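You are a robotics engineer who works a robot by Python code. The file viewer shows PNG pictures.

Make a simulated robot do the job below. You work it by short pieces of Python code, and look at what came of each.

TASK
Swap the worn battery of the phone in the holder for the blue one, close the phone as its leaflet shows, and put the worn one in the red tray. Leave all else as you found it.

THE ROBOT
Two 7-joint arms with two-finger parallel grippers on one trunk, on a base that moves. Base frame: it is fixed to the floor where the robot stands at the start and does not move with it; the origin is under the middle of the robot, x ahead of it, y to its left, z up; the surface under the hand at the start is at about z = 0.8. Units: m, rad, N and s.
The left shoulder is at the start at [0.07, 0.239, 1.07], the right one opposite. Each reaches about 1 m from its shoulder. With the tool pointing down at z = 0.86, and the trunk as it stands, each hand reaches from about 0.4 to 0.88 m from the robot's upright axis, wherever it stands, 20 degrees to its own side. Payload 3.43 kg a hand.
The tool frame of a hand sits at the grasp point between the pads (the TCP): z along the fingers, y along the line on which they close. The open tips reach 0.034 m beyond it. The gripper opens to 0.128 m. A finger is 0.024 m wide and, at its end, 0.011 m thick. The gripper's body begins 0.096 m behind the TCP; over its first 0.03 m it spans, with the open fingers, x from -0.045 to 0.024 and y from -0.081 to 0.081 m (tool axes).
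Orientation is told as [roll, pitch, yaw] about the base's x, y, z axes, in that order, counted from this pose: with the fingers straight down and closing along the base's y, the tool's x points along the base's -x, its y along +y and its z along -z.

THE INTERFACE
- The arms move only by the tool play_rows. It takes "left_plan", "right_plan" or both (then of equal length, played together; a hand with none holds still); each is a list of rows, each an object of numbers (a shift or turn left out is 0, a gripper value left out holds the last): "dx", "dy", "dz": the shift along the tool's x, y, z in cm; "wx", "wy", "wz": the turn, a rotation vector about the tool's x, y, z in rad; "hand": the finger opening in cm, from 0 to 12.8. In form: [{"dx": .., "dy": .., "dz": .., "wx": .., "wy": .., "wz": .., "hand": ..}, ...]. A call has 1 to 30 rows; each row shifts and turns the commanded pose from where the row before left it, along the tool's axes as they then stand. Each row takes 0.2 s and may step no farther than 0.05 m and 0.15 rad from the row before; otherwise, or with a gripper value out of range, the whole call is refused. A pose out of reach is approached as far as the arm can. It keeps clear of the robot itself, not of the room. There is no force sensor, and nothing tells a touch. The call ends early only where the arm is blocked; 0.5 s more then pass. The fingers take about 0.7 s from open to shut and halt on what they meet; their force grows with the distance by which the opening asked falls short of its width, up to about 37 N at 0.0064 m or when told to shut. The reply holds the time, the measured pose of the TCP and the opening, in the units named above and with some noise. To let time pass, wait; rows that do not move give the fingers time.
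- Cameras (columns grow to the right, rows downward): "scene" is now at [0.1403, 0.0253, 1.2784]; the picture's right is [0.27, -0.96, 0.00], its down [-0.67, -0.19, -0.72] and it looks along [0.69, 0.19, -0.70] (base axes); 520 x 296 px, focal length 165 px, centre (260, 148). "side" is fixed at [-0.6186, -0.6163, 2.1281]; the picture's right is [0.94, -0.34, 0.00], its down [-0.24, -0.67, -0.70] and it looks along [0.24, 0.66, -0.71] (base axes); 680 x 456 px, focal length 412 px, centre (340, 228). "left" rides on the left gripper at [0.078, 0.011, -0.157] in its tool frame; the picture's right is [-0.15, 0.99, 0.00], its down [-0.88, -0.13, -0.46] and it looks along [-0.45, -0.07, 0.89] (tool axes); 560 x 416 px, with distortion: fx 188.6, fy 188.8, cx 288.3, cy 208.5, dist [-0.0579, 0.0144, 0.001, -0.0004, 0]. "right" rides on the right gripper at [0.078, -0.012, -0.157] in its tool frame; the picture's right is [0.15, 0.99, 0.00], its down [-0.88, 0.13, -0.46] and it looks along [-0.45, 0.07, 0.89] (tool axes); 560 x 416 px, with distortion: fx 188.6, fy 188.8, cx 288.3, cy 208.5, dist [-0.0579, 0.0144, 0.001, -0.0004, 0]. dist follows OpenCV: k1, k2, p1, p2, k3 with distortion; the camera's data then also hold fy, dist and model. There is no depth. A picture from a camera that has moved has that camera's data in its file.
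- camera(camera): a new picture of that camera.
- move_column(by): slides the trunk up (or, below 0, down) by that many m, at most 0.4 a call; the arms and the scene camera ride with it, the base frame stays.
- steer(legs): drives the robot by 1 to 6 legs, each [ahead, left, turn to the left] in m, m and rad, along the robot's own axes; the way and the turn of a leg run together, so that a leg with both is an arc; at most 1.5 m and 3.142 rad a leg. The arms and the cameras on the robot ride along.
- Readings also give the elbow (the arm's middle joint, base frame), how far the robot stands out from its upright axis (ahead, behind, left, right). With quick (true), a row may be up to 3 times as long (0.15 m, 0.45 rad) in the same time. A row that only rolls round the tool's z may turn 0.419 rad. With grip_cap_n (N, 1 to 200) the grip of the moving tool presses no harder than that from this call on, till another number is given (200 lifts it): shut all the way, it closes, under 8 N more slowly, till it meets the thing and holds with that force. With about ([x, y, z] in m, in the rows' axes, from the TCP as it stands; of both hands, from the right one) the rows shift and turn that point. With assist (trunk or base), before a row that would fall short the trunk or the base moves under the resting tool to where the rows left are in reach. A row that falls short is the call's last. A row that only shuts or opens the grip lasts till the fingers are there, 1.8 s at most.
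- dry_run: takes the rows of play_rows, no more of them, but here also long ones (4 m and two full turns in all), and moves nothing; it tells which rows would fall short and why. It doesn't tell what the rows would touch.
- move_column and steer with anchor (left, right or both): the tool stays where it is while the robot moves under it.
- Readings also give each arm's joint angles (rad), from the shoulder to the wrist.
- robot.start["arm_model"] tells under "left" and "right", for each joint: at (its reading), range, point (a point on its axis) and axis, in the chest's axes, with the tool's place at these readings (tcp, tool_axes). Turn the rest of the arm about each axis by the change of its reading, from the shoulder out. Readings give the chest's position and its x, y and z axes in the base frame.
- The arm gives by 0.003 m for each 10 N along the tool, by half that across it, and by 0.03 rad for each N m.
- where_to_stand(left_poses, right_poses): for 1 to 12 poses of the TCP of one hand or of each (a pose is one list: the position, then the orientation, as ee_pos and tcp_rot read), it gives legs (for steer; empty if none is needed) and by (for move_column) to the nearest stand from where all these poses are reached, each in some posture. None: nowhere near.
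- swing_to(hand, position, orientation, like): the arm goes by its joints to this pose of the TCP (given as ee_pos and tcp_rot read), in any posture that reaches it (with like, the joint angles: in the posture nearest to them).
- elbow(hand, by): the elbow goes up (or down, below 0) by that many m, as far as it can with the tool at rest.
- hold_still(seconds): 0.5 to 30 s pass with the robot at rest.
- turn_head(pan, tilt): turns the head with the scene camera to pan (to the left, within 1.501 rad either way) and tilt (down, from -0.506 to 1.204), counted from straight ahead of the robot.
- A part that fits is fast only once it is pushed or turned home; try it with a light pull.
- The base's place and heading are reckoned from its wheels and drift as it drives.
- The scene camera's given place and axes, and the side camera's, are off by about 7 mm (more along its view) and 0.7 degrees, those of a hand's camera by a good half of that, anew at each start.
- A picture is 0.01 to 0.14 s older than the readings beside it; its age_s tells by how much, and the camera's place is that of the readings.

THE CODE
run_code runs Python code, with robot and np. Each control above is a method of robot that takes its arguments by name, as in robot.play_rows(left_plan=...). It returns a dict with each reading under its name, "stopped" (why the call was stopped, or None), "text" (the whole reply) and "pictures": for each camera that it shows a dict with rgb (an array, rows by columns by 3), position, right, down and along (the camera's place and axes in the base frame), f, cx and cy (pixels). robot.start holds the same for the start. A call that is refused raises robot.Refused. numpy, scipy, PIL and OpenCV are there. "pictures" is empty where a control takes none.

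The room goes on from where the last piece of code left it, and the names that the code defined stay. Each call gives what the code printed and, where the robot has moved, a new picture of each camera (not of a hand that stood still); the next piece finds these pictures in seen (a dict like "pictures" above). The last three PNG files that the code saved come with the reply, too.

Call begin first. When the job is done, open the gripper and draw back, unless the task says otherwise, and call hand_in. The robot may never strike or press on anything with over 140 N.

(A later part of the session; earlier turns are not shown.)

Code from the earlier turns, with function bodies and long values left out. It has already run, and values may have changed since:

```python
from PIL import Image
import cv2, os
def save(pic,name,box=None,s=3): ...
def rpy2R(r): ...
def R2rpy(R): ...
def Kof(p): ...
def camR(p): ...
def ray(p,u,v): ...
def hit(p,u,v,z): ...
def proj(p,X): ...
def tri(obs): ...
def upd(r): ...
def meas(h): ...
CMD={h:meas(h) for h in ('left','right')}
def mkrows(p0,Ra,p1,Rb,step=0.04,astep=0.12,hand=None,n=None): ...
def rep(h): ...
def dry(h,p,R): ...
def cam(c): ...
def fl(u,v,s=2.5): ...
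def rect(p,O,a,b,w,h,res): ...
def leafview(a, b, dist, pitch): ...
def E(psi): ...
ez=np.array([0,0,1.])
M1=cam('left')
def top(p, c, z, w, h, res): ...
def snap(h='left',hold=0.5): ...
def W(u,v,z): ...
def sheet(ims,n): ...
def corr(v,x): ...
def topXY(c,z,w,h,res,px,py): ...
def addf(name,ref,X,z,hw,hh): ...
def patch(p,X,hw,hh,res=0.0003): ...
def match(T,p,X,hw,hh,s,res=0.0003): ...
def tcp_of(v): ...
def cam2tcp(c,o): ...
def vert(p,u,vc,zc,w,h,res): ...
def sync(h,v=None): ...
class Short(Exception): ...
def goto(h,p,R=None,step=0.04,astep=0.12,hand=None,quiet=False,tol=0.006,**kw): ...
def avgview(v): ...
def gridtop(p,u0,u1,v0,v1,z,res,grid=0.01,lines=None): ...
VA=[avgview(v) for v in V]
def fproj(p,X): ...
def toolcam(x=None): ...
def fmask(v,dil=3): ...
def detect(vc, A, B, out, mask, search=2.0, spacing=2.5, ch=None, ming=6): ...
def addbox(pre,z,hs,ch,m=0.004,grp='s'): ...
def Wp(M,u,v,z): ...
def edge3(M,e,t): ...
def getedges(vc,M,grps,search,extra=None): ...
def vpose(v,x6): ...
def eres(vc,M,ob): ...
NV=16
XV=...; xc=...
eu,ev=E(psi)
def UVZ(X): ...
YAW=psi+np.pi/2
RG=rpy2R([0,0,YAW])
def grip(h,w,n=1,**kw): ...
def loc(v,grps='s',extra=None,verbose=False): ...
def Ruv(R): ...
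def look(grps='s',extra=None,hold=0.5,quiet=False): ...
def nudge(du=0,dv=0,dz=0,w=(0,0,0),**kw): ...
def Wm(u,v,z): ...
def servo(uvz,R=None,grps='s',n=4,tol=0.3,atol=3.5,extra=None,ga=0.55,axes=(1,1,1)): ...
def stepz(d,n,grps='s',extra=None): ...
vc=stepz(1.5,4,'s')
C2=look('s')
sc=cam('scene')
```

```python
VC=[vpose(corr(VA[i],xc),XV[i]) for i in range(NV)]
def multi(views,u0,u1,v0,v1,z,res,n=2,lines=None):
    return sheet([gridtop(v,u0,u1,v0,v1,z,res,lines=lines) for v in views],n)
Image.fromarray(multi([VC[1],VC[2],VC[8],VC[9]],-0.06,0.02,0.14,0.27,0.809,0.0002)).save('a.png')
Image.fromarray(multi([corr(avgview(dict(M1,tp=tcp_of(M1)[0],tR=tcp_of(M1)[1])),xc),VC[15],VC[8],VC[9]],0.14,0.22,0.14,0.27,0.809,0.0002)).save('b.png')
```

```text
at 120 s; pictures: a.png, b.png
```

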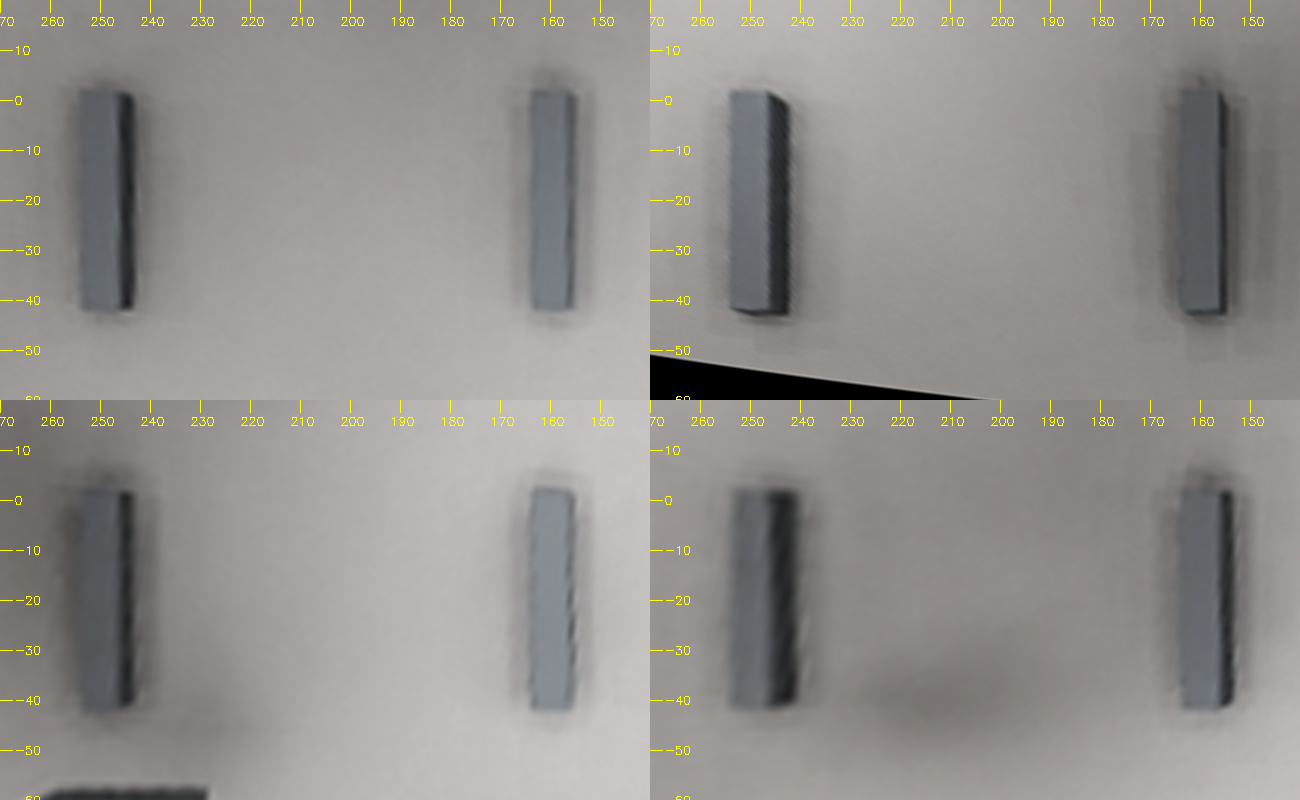

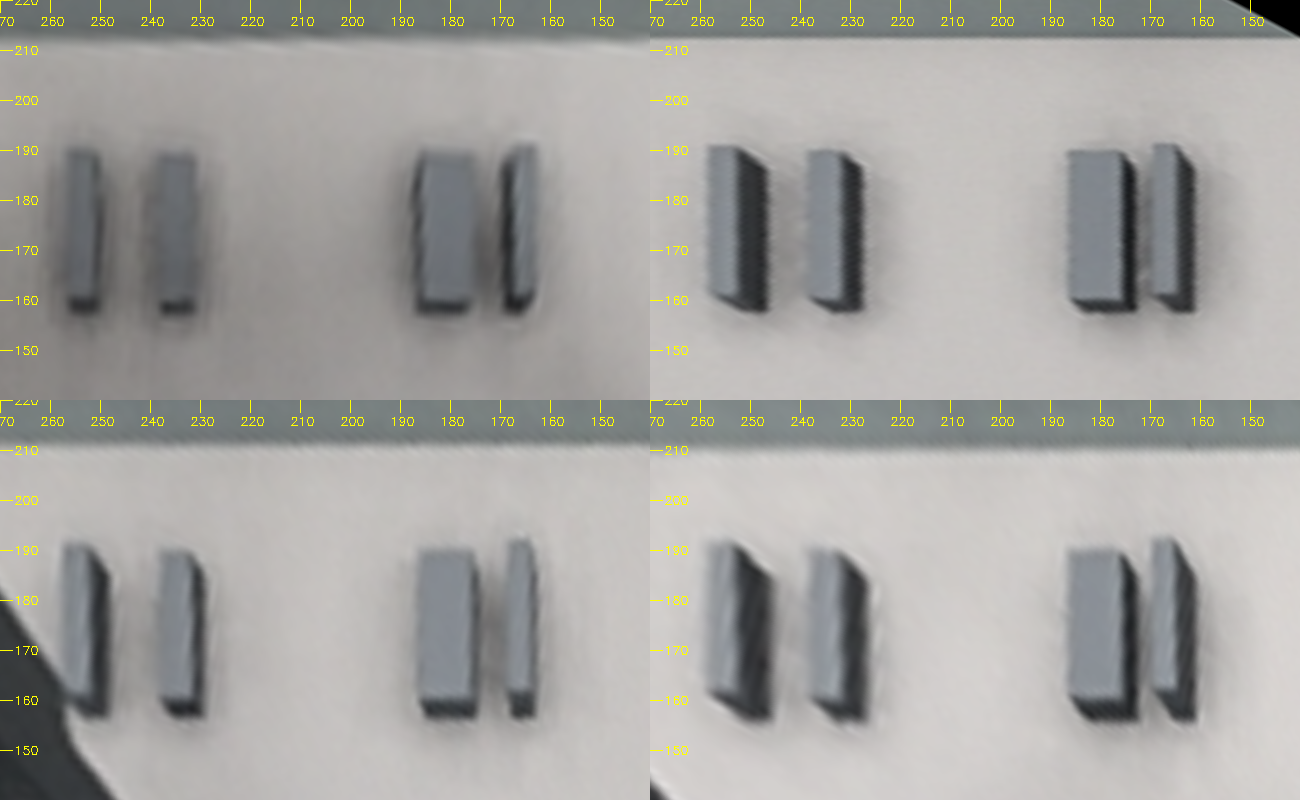

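```python
def gouvz(u,v,z,step=0.03,**kw):
    # move so that the true TCP lands near (u,v,z), keeping the current command offset
    return goto('left',Wm(u,v,z)+COFF,CMD['left'][1],step=step,quiet=True,**kw)
COFF=CMD['left'][0]-C2['P']
gouvz(-20,205,891,step=0.02)
gouvz(-20,205,852,step=0.01)
vc=servo([-20,205,848],n=2,tol=0.6,atol=6)
nudge(0,0,-4,step=0.002)
vc=stepz(-1.2,4)
save(vc,'a.png',(150,60,430,290),4)
```

```text
servo err [-0.3  -0.66 -5.48] [-2.4 -2.6 -1.9]
  servo err [-0.21 -0.54 -0.85] [-2.7 -3.4 -1.4]
  servo err [ 0.02  0.18 -0.72] [ 5.1  5.3 -1. ]
cmd 840.50 z 843.78 d 3.28 [-20.06 204.83 843.78] [-5.  -4.2  1.1] 844.8 0.0751 [2.032, 0.942, -2.168, 1.963, -1.407, 1.265, -0.457]
cmd 839.30 z 842.47 d 3.17 [-20.13 204.76 842.47] [-4.6 -5.2  1.1] 842.1 0.0751 [2.03, 0.942, -2.168, 1.963, -1.408, 1.265, -0.457]
cmd 838.10 z 841.35 d 3.24 [-20.14 204.79 841.35] [-5.1 -5.1  0.9] 840.4 0.0751 [2.026, 0.942, -2.169, 1.963, -1.41, 1.264, -0.456]
cmd 836.90 z 839.54 d 2.64 [-20.31 204.67 839.54] [-4.2 -4.4  1.1] 838.6 0.0751 [2.037, 0.937, -2.192, 1.963, -1.407, 1.246, -0.457]
at 132 s; pictures: scene, left, side, a.png
```

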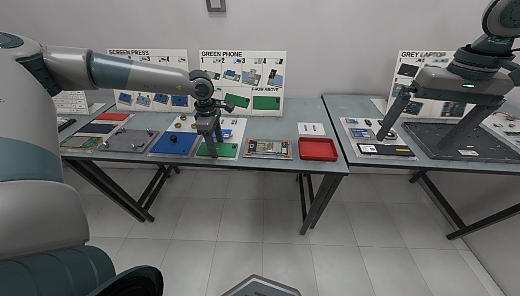

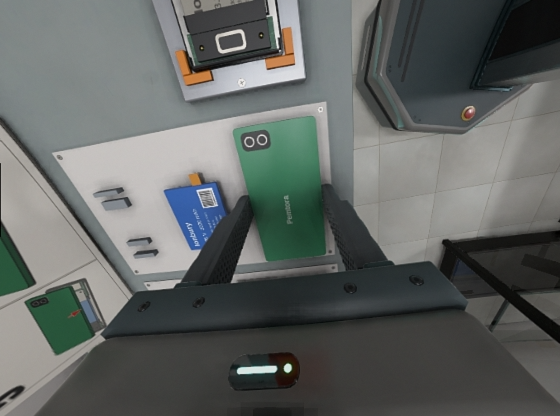

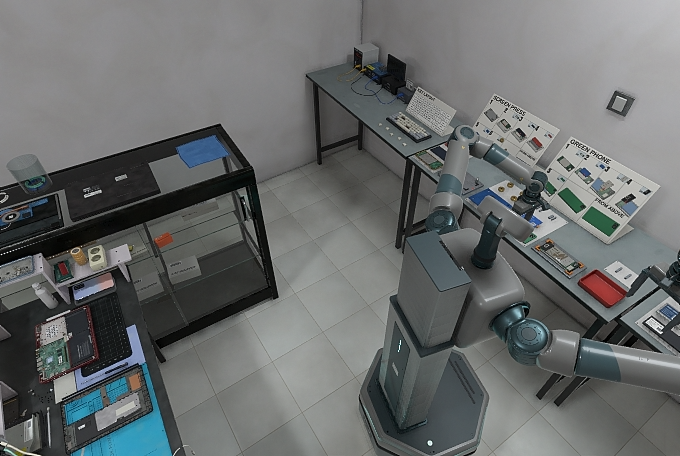

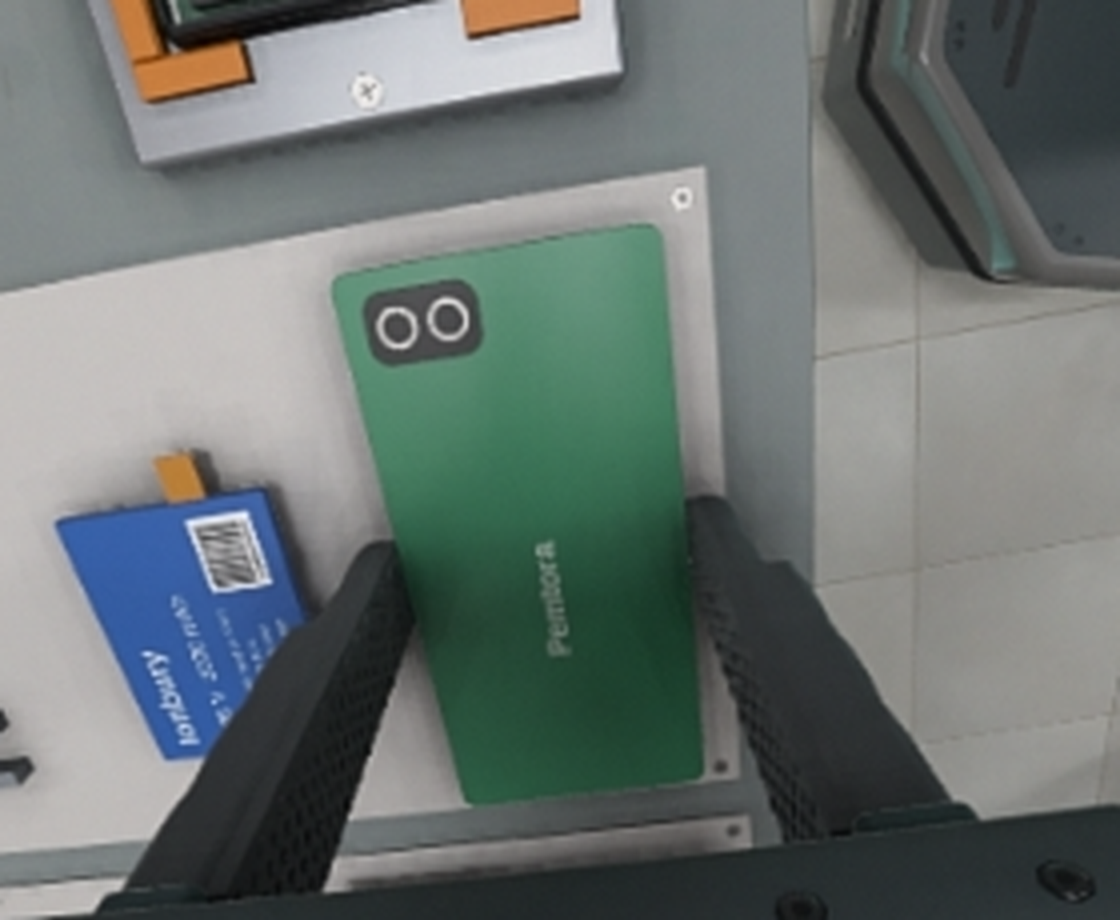

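```python
def touchdown(d=-1.0,n=6,grps='s',extra=None,nstall=1):
    vc=look(grps,extra,quiet=True);z0=UVZ(vc['P'])[2]*1000;k=0
    for i in range(n):
        vc=stepz(d,1,grps,extra);z=UVZ(vc['P'])[2]*1000
        k=k+1 if z0-z<0.25*abs(d) else 0
        if k>=nstall: break
        z0=z
    return vc
vc=touchdown(-1.0,5)
```

```text
cmd 835.90 z 839.52 d 3.62 [-20.3  204.73 839.52] [-4.3 -4.4  1.2] 838.6 0.0751 [2.037, 0.937, -2.192, 1.963, -1.407, 1.246, -0.457]
at 133 s; pictures: scene, side
```

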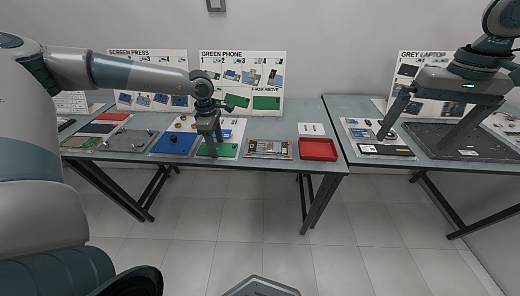

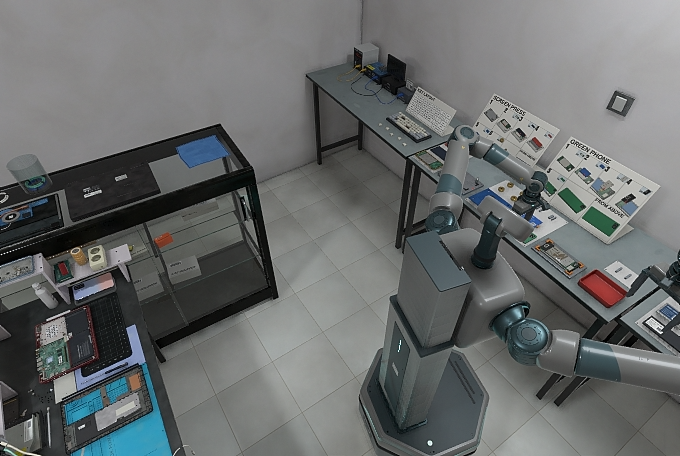

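```python
vc=touchdown(-1.0,4,nstall=1)
```

```text
cmd 834.90 z 838.86 d 3.96 [-20.38 204.57 838.86] [-4.  -3.2  1.5] 838.6 0.0751 [2.035, 0.935, -2.19, 1.96, -1.405, 1.248, -0.459]
cmd 833.90 z 838.86 d 4.96 [-20.36 204.5  838.86] [-4.  -2.   1.4] 838.5 0.0751 [2.033, 0.934, -2.19, 1.96, -1.405, 1.248, -0.461]
at 136 s; pictures: scene, side
```

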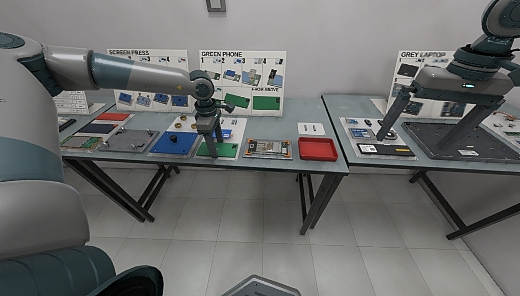

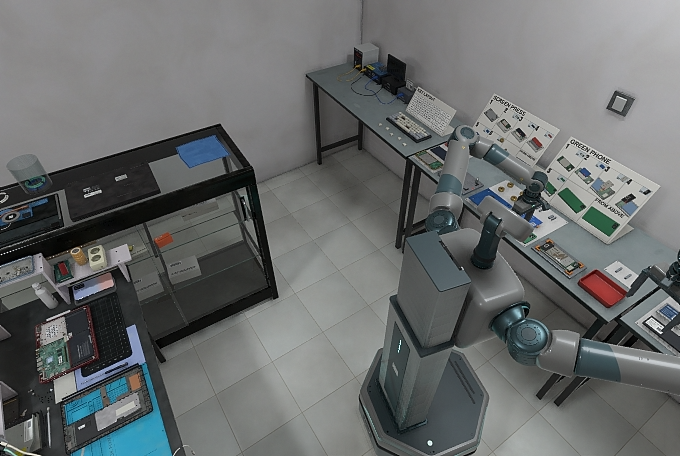

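```python
nudge(0,0,1.5)
C3=look(quiet=True)
grip('left',0.086)
C4=look()
nudge(0,0,12,step=0.004)
nudge(0,0,40,step=0.02)
COFF=CMD['left'][0]-look()['P']
def viewat(u,v,z,o,grps='s'):
    goto('left',Wm(u,v,z)+COFF,rpy2R(o),quiet=True,hand=12.8)
    return look(grps)
OP=[]
OP.append(viewat(0,80,875,[0,0,YAW]))
OP.append(viewat(0,20,870,[0,0,YAW]))
OP.append(viewat(0,70,875,[0,-0.5,YAW]))
OP.append(viewat(0,140,885,[0,-0.5,YAW]))
Image.fromarray(multi(OP[:2],-0.05,0.05,-0.09,0.09,0.818,0.00014,n=1)).save('a.png')
Image.fromarray(multi(OP[2:],-0.05,0.05,-0.09,0.09,0.818,0.00014,n=1)).save('b.png')
```

```text
loc n 146 med 0.07 dx [ 0.4 -1.  -0.1 -0.7  0.4  0.5] sd [0.07 0.08 0.14 0.65 0.6  0.46]
 TCP uvz [-20.37 204.46 838.06] rot [-4.3 -1.   0.5] | cmd [-19.62 203.92 835.4 ] [-7.8 -3.   3.7] w 0.0862
 loc n 148 med 0.06 dx [-0.5 -0.3  0.  -0.3  0.3  0.3] sd [0.11 0.11 0.16 0.72 0.64 0.51]
 TCP uvz [-20.05 204.86 890.45] rot [-4.  -1.5  0.3] | cmd [-19.62 203.92 887.4 ] [-7.8 -3.   3.7] w 0.0862
 loc n 84 med 0.08 dx [0.2 0.5 0.  0.  0.1 0.6] sd [0.1  0.11 0.16 0.72 0.74 0.49]
 TCP uvz [ -0.97  79.63 875.24] rot [0.8 4.7 1.2] | cmd [  0.43  79.06 871.96] [0. 0. 0.] w 0.1281
 loc n 73 med 0.06 dx [-0.1 -0.4  0.5 -0.1  0.   0.2] sd [0.1  0.1  0.17 0.74 0.66 0.61]
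 TCP uvz [ -1.34  19.75 868.81] rot [ 3.2 -1.7  0.3] | cmd [  0.43  19.06 866.96] [0. 0. 0.] w 0.1281
 loc n 81 med 0.09 dx [-0.6 -0.   0.4  0.6 -0.2 -0.1] sd [0.12 0.23 0.18 0.65 0.71 0.61]
 TCP uvz [ -0.27  70.03 874.15] rot [505.    3.1   1.1] | cmd [  0.43  69.06 871.96] [500.   0.   0.] w 0.1281
 loc n 116 med 0.07 dx [ 0.3  0.1 -0.2  0.5 -0.3 -0.2] sd [0.11 0.12 0.14 0.68 0.66 0.62]
 TCP uvz [ -0.01 139.92 883.52] rot [504.5   2.5   1.3] | cmd [  0.43 139.06 881.96] [500.   0.   0.] w 0.1281
at 149 s; pictures: scene, left, side, a.png, b.png
```

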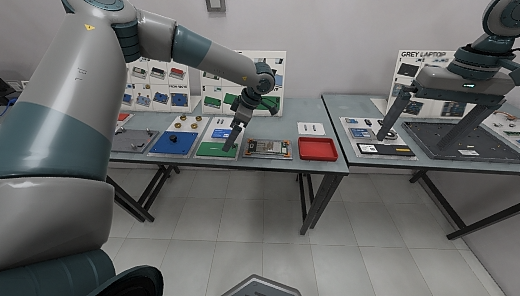

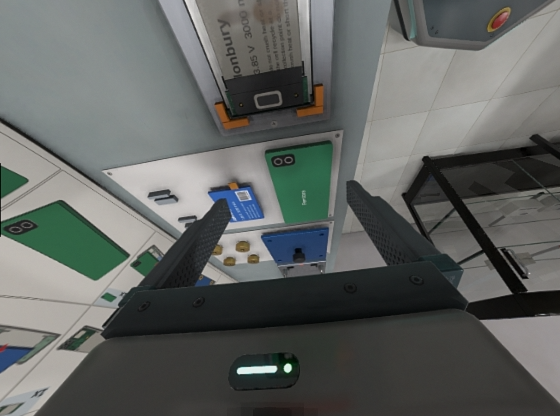

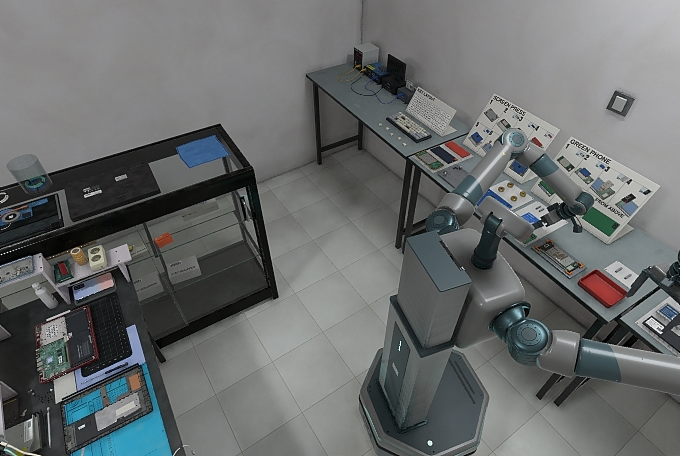

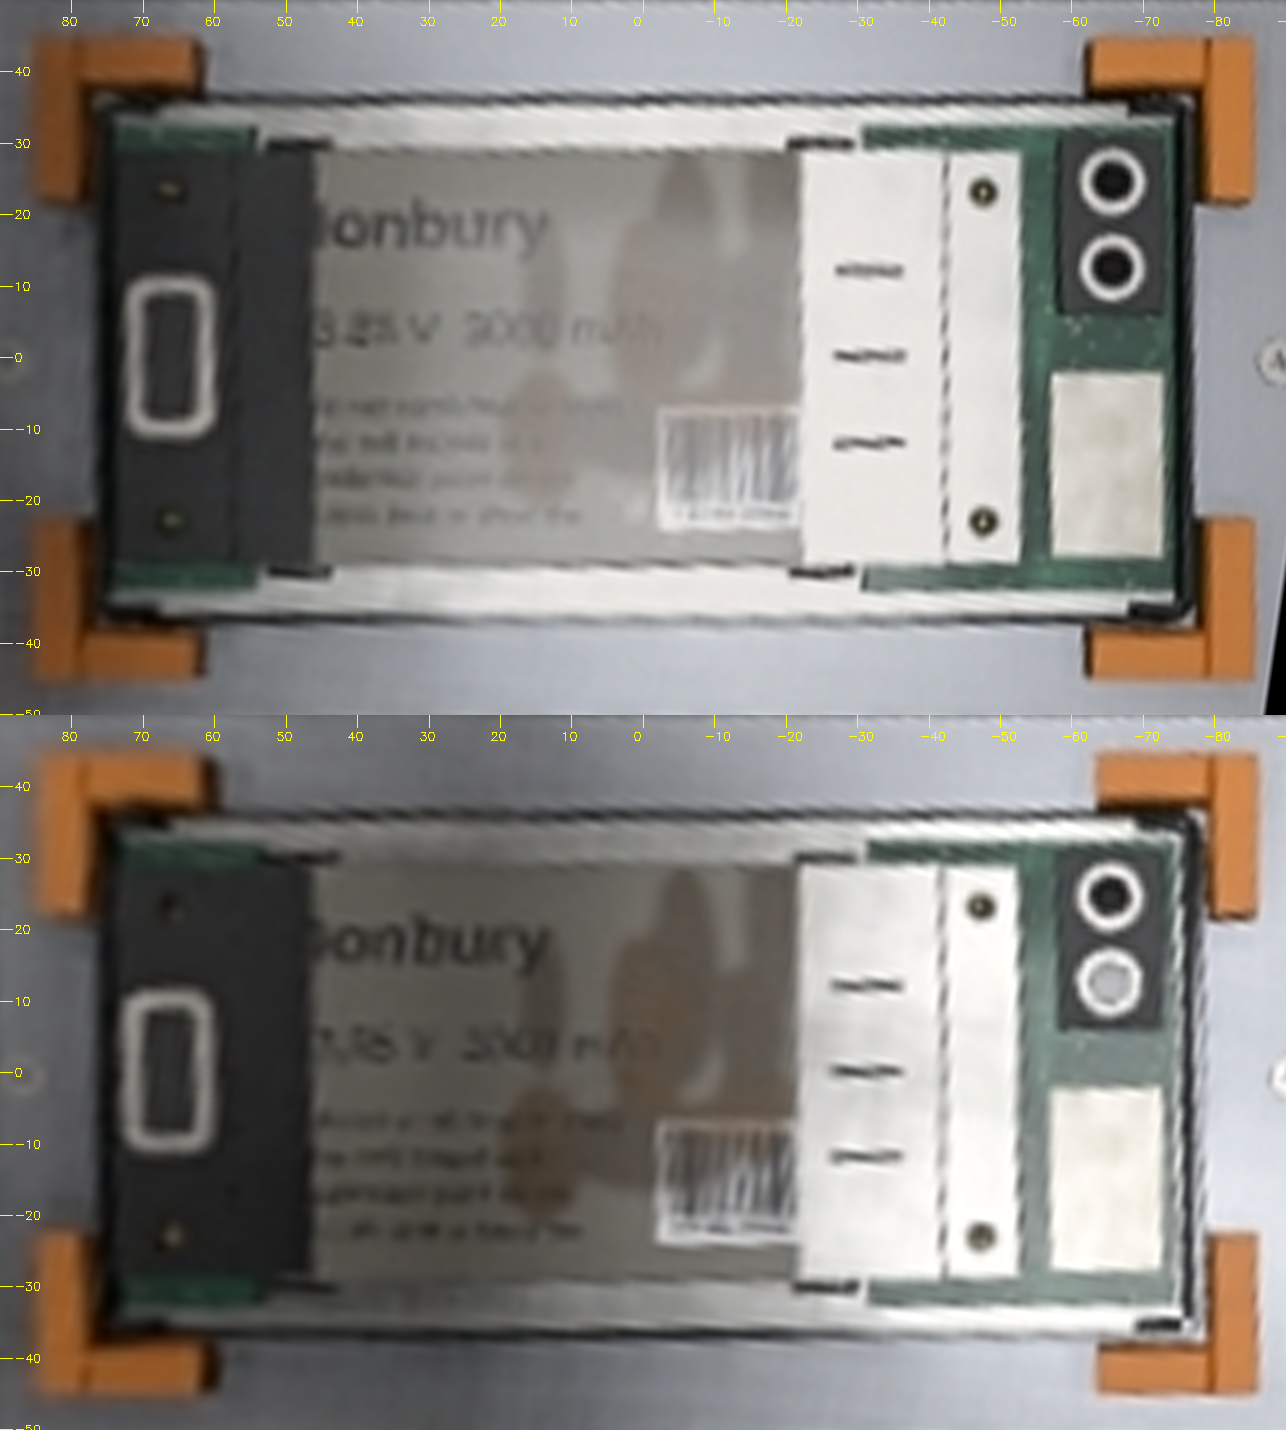

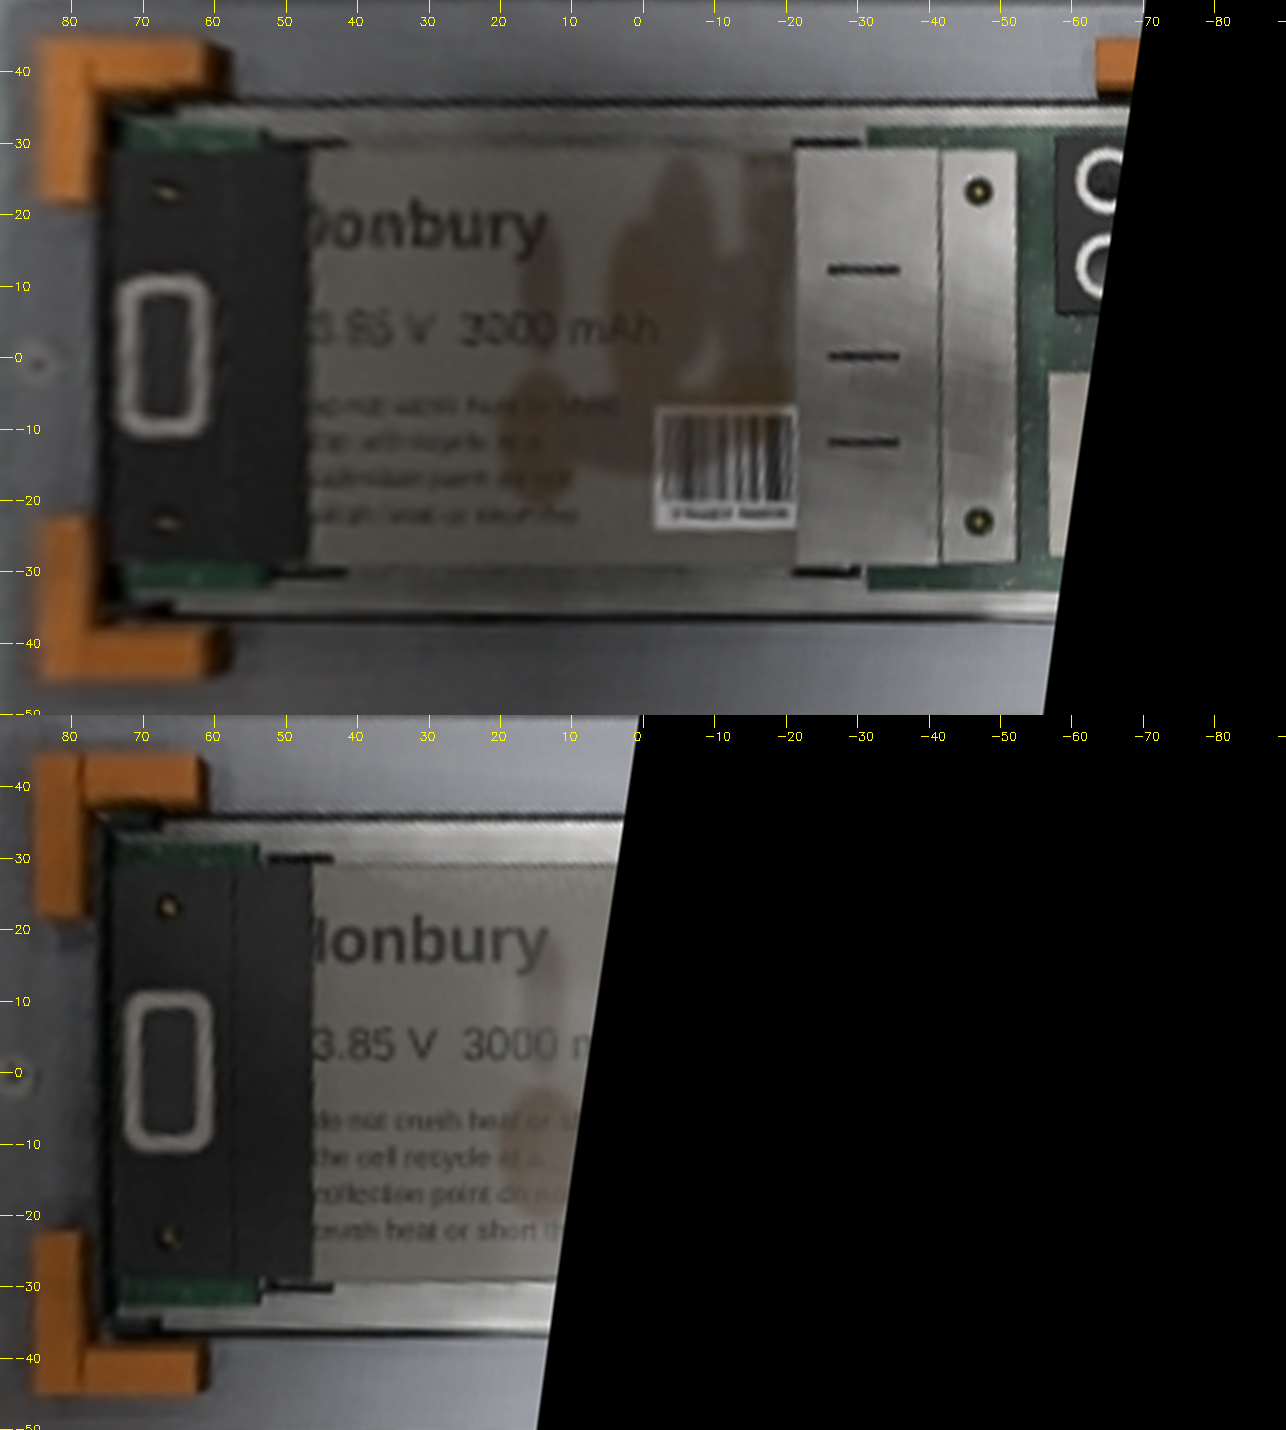

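```python
def dryseq(h,seq):
    p0,Ra=CMD[h];rows=[]
    for p,R in seq:
        R=np.array(R,float);R=rpy2R(R) if R.shape==(3,) else R
        rows+=mkrows(p0,Ra,p,R,0.12,0.3);p0,Ra=p,R
    r=robot.dry_run(**{h+'_plan':rows});print(len(rows),r['text'])
goto('left',Wm(0,60,950)+COFF,RG,quiet=True)
goto('left',Wm(30,20,950)+COFF,[0,0,0.1],astep=0.14)
pa,Ra_=cam2tcp(Wm(-130,-20,850),[0,-1.3,0.0]);pb,Rb_=cam2tcp(Wm(-130,65,850),[0,-1.3,-0.1]);print(UVZ(pa),UVZ(pb))
dryseq('left',[(pa+[0,0,0.06],Ra_),(pa,Ra_),(pb,Rb_)])
```

```text
left t 153.2 pos [0.6348 0.1607 0.9486] rpy [0.006 0.001 0.1  ] w 0.1281 err mm [-2.7  0.9  1.6] ang [ 0.006  0.002 -0.   ] stop None
[ 0.0368 -0.0647  0.8831] [0.0315 0.0039 0.8831]
7 left hand would fall short: row 7 (row 7: joint 3, 5 at its end (1 is at the shoulder); short by 0.055 m and 0.087 rad; another posture of the arm reaches the last pose; with assist the robot looks for a place from which the rows are in reach)
at 153 s; pictures: scene, left, side
```

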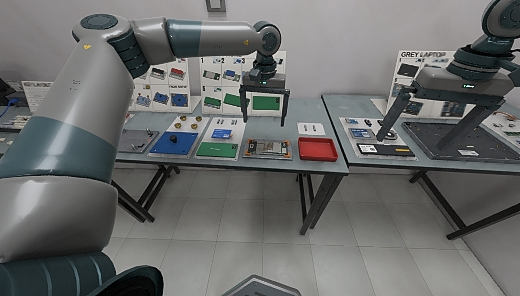

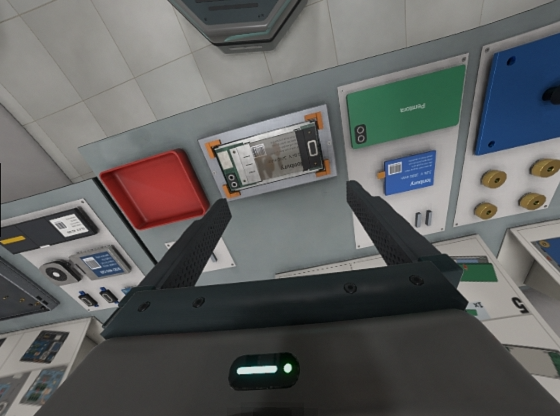

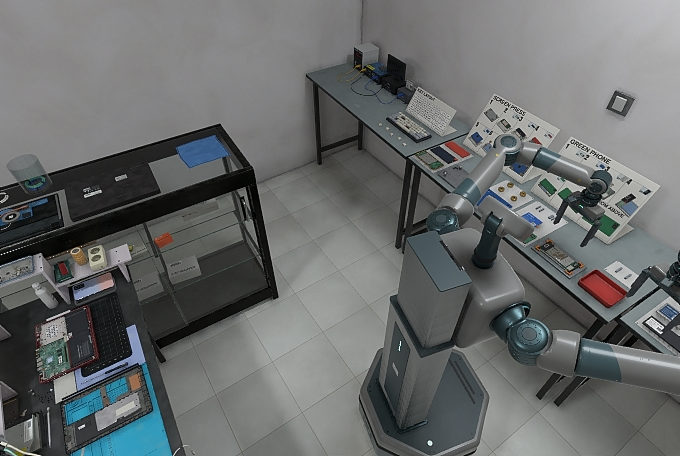

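```python
for o,cu,cvv in [([0,-1.2,-0.1],-120,55),([0,-1.2,-0.35],-120,65),([0,-1.2,-0.6],-120,65),([0,-1.2,0.2],-115,40)]:
    pb,Rb_=cam2tcp(Wm(cu,cvv,855),o);pa,Ra_=cam2tcp(Wm(-120,-25,855),[0,-1.2,0.0]);print(o,UVZ(pb))
    dryseq('left',[(pa+[0,0,0.06],Ra_),(pa,Ra_),(pb,Rb_)])
```

```text
[0, -1.2, -0.1] [ 0.0439 -0.0068  0.8707]
7 left hand would fall short: row 7 (row 7: joint 3, 5 at its end (1 is at the shoulder); short by 0.033 m and 0.052 rad; another posture of the arm reaches the last pose; with assist the robot looks for a place from which the rows are in reach)
[0, -1.2, -0.35] [ 0.0235 -0.0354  0.8707]
8 left hand would fall short: row 7, 8 (row 7: joint 3, 5 at its end (1 is at the shoulder); short by 0.012 m and 0.087 rad; another posture of the arm reaches the last pose; with assist the robot looks for a place from which the rows are in reach)
[0, -1.2, -0.6] [-0.0058 -0.0678  0.8707]
8 left hand would fall short: row 7, 8 (row 7: joint 3, 5 at its end (1 is at the shoulder); short by 0.018 m and 0.209 rad; another posture of the arm reaches the last pose; with assist the robot looks for a place from which the rows are in reach)
[0, -1.2, 0.2] [0.0598 0.0294 0.8707]
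7 every row is in reach
at 153 s; pictures: scene, side
```

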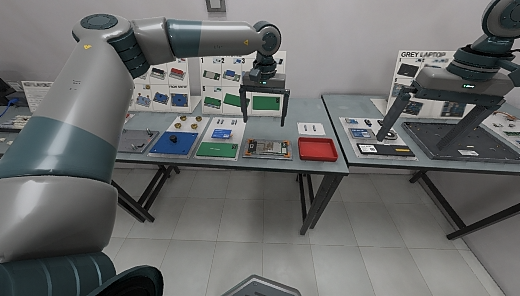

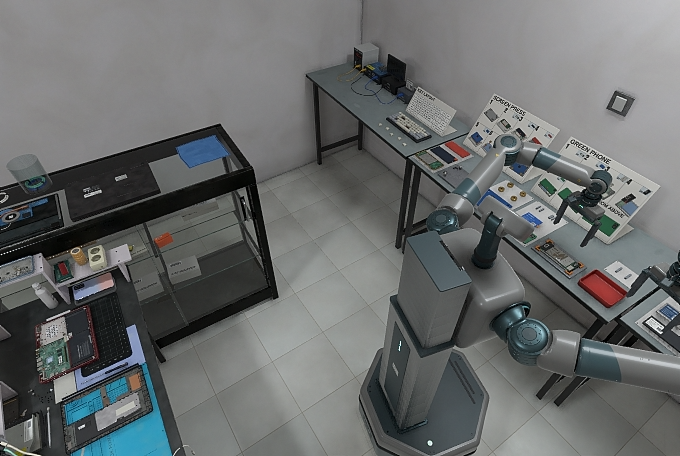

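```python
def lowviews(specs,hand=2.0):
    out=[]
    for k,(cu,cvv,cz,o) in enumerate(specs):
        p,R=cam2tcp(Wm(cu,cvv,cz),o)
        if k==0: goto('left',p+COFF+[0,0,0.06],R,quiet=True,hand=hand)
        goto('left',p+COFF,R,quiet=True,step=0.025)
        out.append(look())
    goto('left',CMD['left'][0]+[0,0,0.07],quiet=True)
    return out
LOWS=[(-120,-30,855,[0,-1.2,0.25]),(-115,45,855,[0,-1.2,0.45])]
LW=lowviews(LOWS)
def gridvert(p,u,v0,v1,z0,z1,res):
    im=rect(p,W(u,v1,z1),-ev,-ez,v1-v0,z1-z0,res).copy()
    for z in np.arange(np.ceil(z0/.002)*.002,z1,.002):
        y=int(round((z1-z)/res));cv2.line(im,(0,y),(12,y),(255,255,0),1);cv2.putText(im,'%d'%round(z*1000),(14,y+4),0,0.4,(255,255,0),1)
    for v in np.arange(np.ceil(v0/.005)*.005,v1,.005):
        x=int(round((v1-v)/res));cv2.line(im,(x,0),(x,12),(255,255,0),1);cv2.putText(im,'%d'%round(v*1000),(x-10,25),0,0.4,(255,255,0),1)
    return im
def gam(im,g=0.6): return np.clip((im/255.)**g*255,0,255).astype(np.uint8)
Image.fromarray(gam(sheet([gridvert(LW[0],-0.029,-0.085,0.0,0.806,0.838,0.00006),gridvert(LW[1],-0.029,0.0,0.085,0.806,0.838,0.00006)],1))).save('a.png')
```

```text
loc n 80 med 0.1 dx [-0.2  0.5  0.2 -0.4  0.8 -0. ] sd [0.38 0.18 0.06 0.54 0.52 0.78]
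 TCP uvz [ 53.97 -32.26 868.7 ] rot [  952.9  -896.4 -1324.5] | cmd [ 55.54 -32.81 867.69] [  950.7  -900.4 -1316.1] w 0.0201
 loc n 77 med 0.24 dx [-0.4  1.  -0.2 -0.6  1.2 -0.3] sd [0.37 0.23 0.12 0.5  0.63 0.77]
 TCP uvz [ 56.09  76.74 869.87] rot [ 1014.5  -781.3 -1147.6] | cmd [ 57.42  77.02 867.69] [ 1013.6  -783.8 -1145.7] w 0.0201
at 161 s; pictures: scene, left, side, a.png
```

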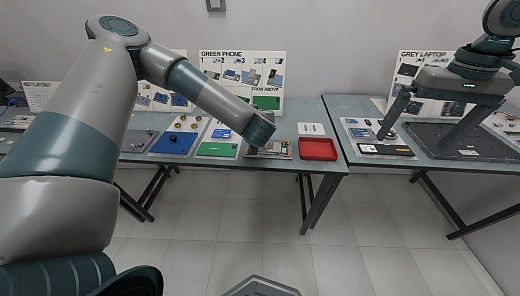

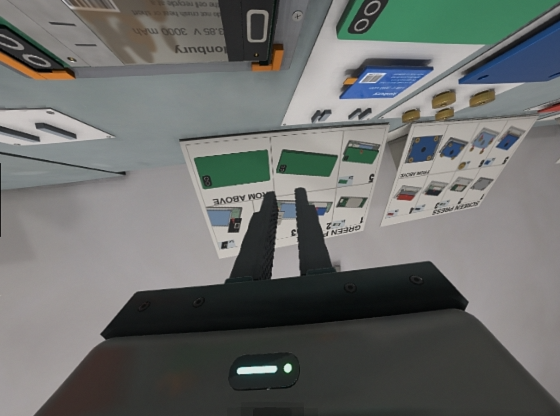

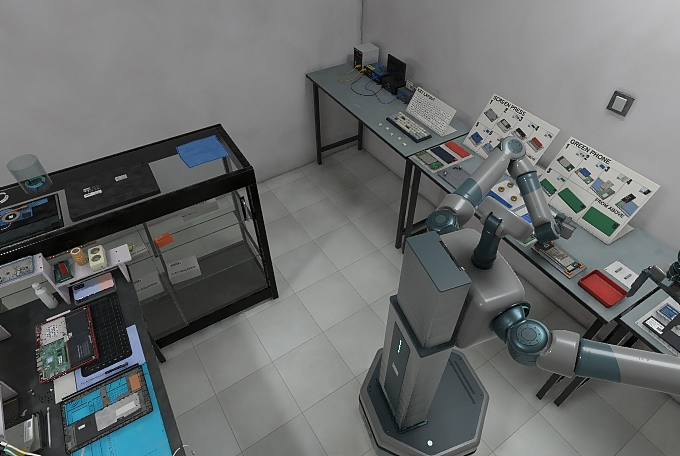

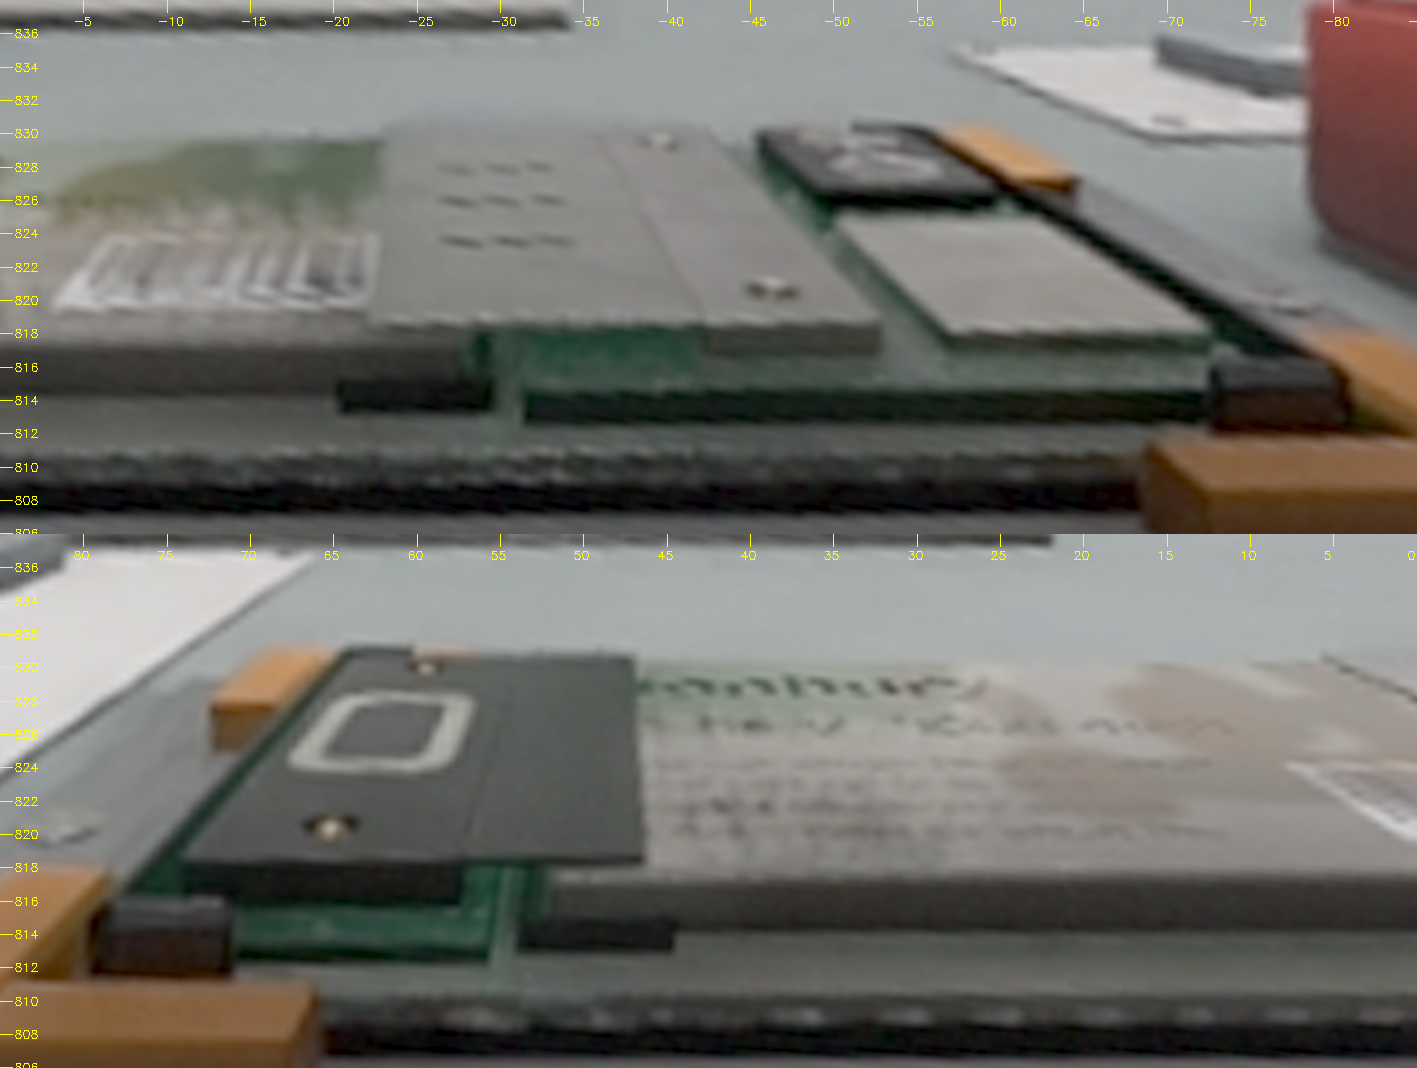

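```python
goto('left',Wm(50,20,920)+COFF,[0,0,0.2],quiet=True,hand=12.8)
OP.append(viewat(70,0,872,[0,0,0.2]))
OP.append(viewat(40,50,872,[0,0,0.2]))
goto('left',Wm(20,40,900)+COFF,[0,0,1.0],quiet=True)
OP.append(viewat(0,62,866,[0,0,YAW]))
OP.append(viewat(0,-43,866,[0,0,YAW]))
def measure_edge(v,ax,c,rng,z,sg,ch=None,search=1.5,ming=3):
    # returns (along, across) in mm of edge points, taken on plane z (all mm)
    A=Wm(c,rng[0],z) if ax=='u' else Wm(rng[0],c,z);B=Wm(c,rng[1],z) if ax=='u' else Wm(rng[1],c,z)
    d=detect(v,A,B,(eu if ax=='u' else ev)*sg,fmask(v,2),search,spacing=1.5,ch=ch,ming=ming)
    if d is None: return None
    X=UVZ(np.array([hit(v,*q,z/1000) for q in d[1]]))*1000
    return (X[:,1],X[:,0]) if ax=='u' else (X[:,0],X[:,1])
def tab(views,specs):
    print('cam',[tuple((UVZ(v['position'])*1000).round().astype(int).tolist()) for v in views])
    for n,*s in specs:
        o=[]
        for v in views:
            m=measure_edge(v,*s);o.append('   --  ' if m is None or len(m[0])<2 else '%7.2f'%np.median(m[1]))
        print('%-10s'%n,' '.join(o))
tab(OP,[('spk u1','u',29,(57,72),818.6,1),('spk u0','u',-29,(57,72),818.6,-1),('spk v0','v',46.3,(-25,25),818.6,-1),
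 ('bat u1','u',29.3,(-15,40),817.7,1),('bat u0','u',-29.3,(-15,40),817.7,-1),
 ('sh u1','u',29,(-51,-33),818.8,1),('sh u0','u',-29,(-51,-33),818.8,-1),('sh v0','v',-52.7,(-25,25),818.8,-1),('sh v1','v',-22,(-3,25),818.8,1)])
Image.fromarray(gam(multi([OP[4],OP[5],OP[0],OP[6]],-0.045,0.045,0.035,0.09,0.8186,0.00015,n=4))).save('a.png')
```

```text
loc n 129 med 0.05 dx [ 0.5  0.6 -0.4  0.5 -0.2  0.1] sd [0.08 0.1  0.09 0.41 0.63 0.39]
 TCP uvz [ 69.77  -0.63 869.55] rot [   -1.1     4.4 -1565. ] | cmd [ 70.43  -0.94 868.96] [    0.      0.  -1566.5] w 0.1278
 loc n 125 med 0.06 dx [ 1.6  0.1 -0.1 -0.1 -0.4  0. ] sd [0.08 0.12 0.09 0.48 0.68 0.43]
 TCP uvz [ 39.5   49.29 870.4 ] rot [   -1.      4.4 -1564.8] | cmd [ 40.43  49.06 868.96] [    0.      0.  -1566.5] w 0.1278
 loc n 77 med 0.05 dx [ 0.9 -0.1 -0.1 -0.1 -0.2  0.7] sd [0.09 0.09 0.16 0.76 0.77 0.53]
 TCP uvz [ -0.57  61.57 864.25] rot [ 4.7  0.5 -3.9] | cmd [  0.43  61.06 862.96] [0. 0. 0.] w 0.1278
 loc n 79 med 0.04 dx [-0.5  0.3 -0.3  0.2  0.4 -0.1] sd [0.12 0.15 0.21 0.75 0.71 0.7 ]
 TCP uvz [ -0.8  -43.12 863.42] rot [ 4.5  0.4 -3.4] | cmd [  0.43 -43.94 862.96] [0. 0. 0.] w 0.1278
cam [(-16, -3, 1029), (-17, -63, 1023), (-15, -77, 969), (-15, -7, 979), (-12, 14, 1024), (-43, 64, 1025), (-16, -22, 1018), (-17, -126, 1017)]
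spk u1        --      --     28.98   29.08   28.68    --      --      --  
spk u0      -28.96  -28.62  -28.67  -29.00  -29.07  -29.22  -29.00  -28.96
spk v0       45.85   45.90   46.04   45.97   45.86   45.93   45.98   45.67
bat u1       29.50   29.56   29.19   29.48   29.55   28.92   29.50   29.97
bat u0      -29.58  -29.52  -29.00  -29.56  -29.51  -29.75  -29.58  -28.90
sh u1        28.82   28.86   28.93    --     28.90   28.87   28.80   28.91
sh u0       -28.81  -28.80  -28.78    --    -28.75  -28.82  -28.80  -29.04
sh v0       -52.60  -52.42  -52.31    --    -52.67  -52.77  -52.48  -52.74
sh v1       -22.14  -21.92  -21.71    --    -22.18  -22.09  -22.03  -21.81
at 173 s; pictures: scene, left, side, a.png
```

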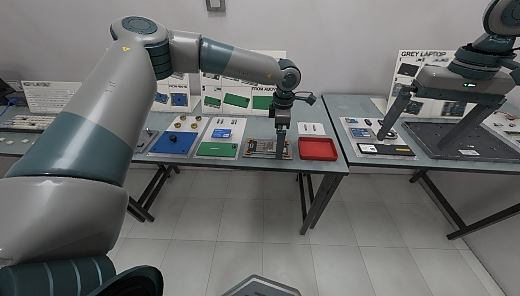

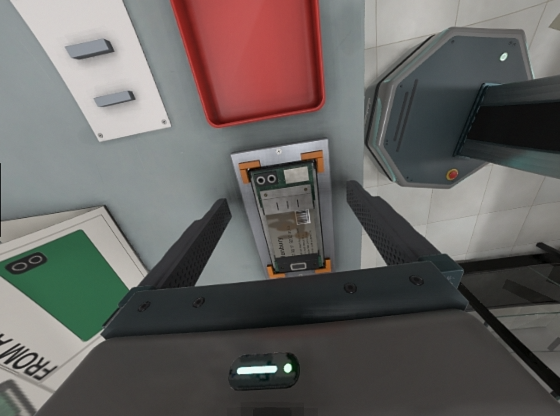

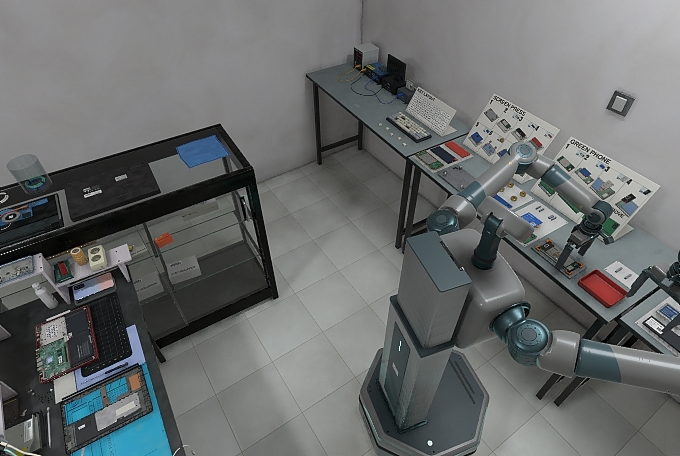

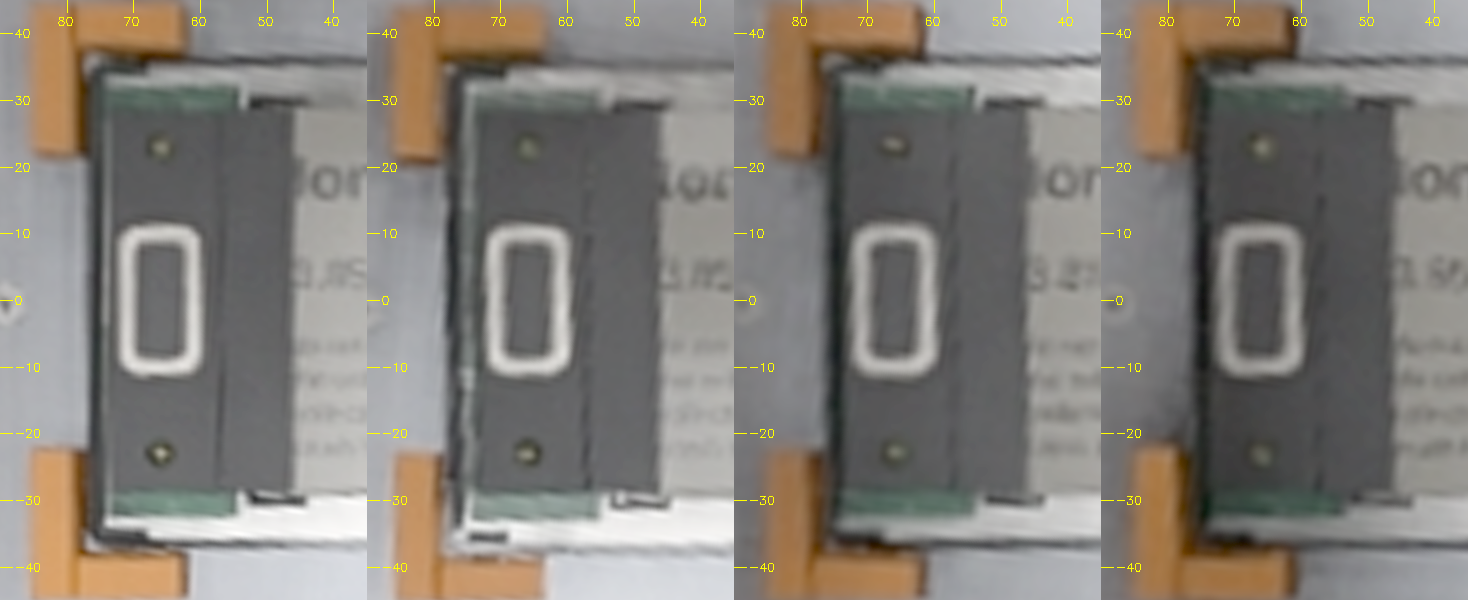

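```python
RS=rpy2R([0,0.14,YAW])
CORN=np.array([-0.012,0,0.033])
def tcp_for(uvz,R,pt): return UVZ(Wm(*uvz)-R@pt)*1000
def corner(vc,pt=CORN): return UVZ(vc['P']+vc['R']@pt)*1000
t=tcp_for([0,67.0,828],RS,CORN);print(t)
goto('left',Wm(t[0],t[1],t[2]+15)+COFF,RS,quiet=True,hand=6.3)
goto('left',Wm(*t)+COFF,RS,quiet=True,step=0.005)
vc=servo(t,RS,n=3,tol=0.4,atol=4)
nudge(0,0,-7,step=0.002)
t=tcp_for([0,67.0,821],RS,CORN)
vc=servo(t,RS,n=4,tol=0.3,atol=4.5)
print(corner(vc),vc['w'])
save(gam(vc['rgb']),'a.png',(220,110,360,250),8)
```

```text
[  0.      59.7223 862.3516]
  servo err [0.21 0.79 1.17] [-4.6 -3.3  6.5]
  servo err [-0.11  0.09 -0.03] [-0.9  1.9  0.7]
  servo err [ 0.54  0.11 -0.22] [-1.7  1.   1.5]
  servo err [-0.39  0.43 -0.03] [-0.7  1.7  1.3]
  servo err [-0.3  -0.18 -0.06] [-0.3  1.5  1.8]
[  0.363   67.1958 821.0609] 0.0629
at 182 s; pictures: scene, left, side, a.png
```

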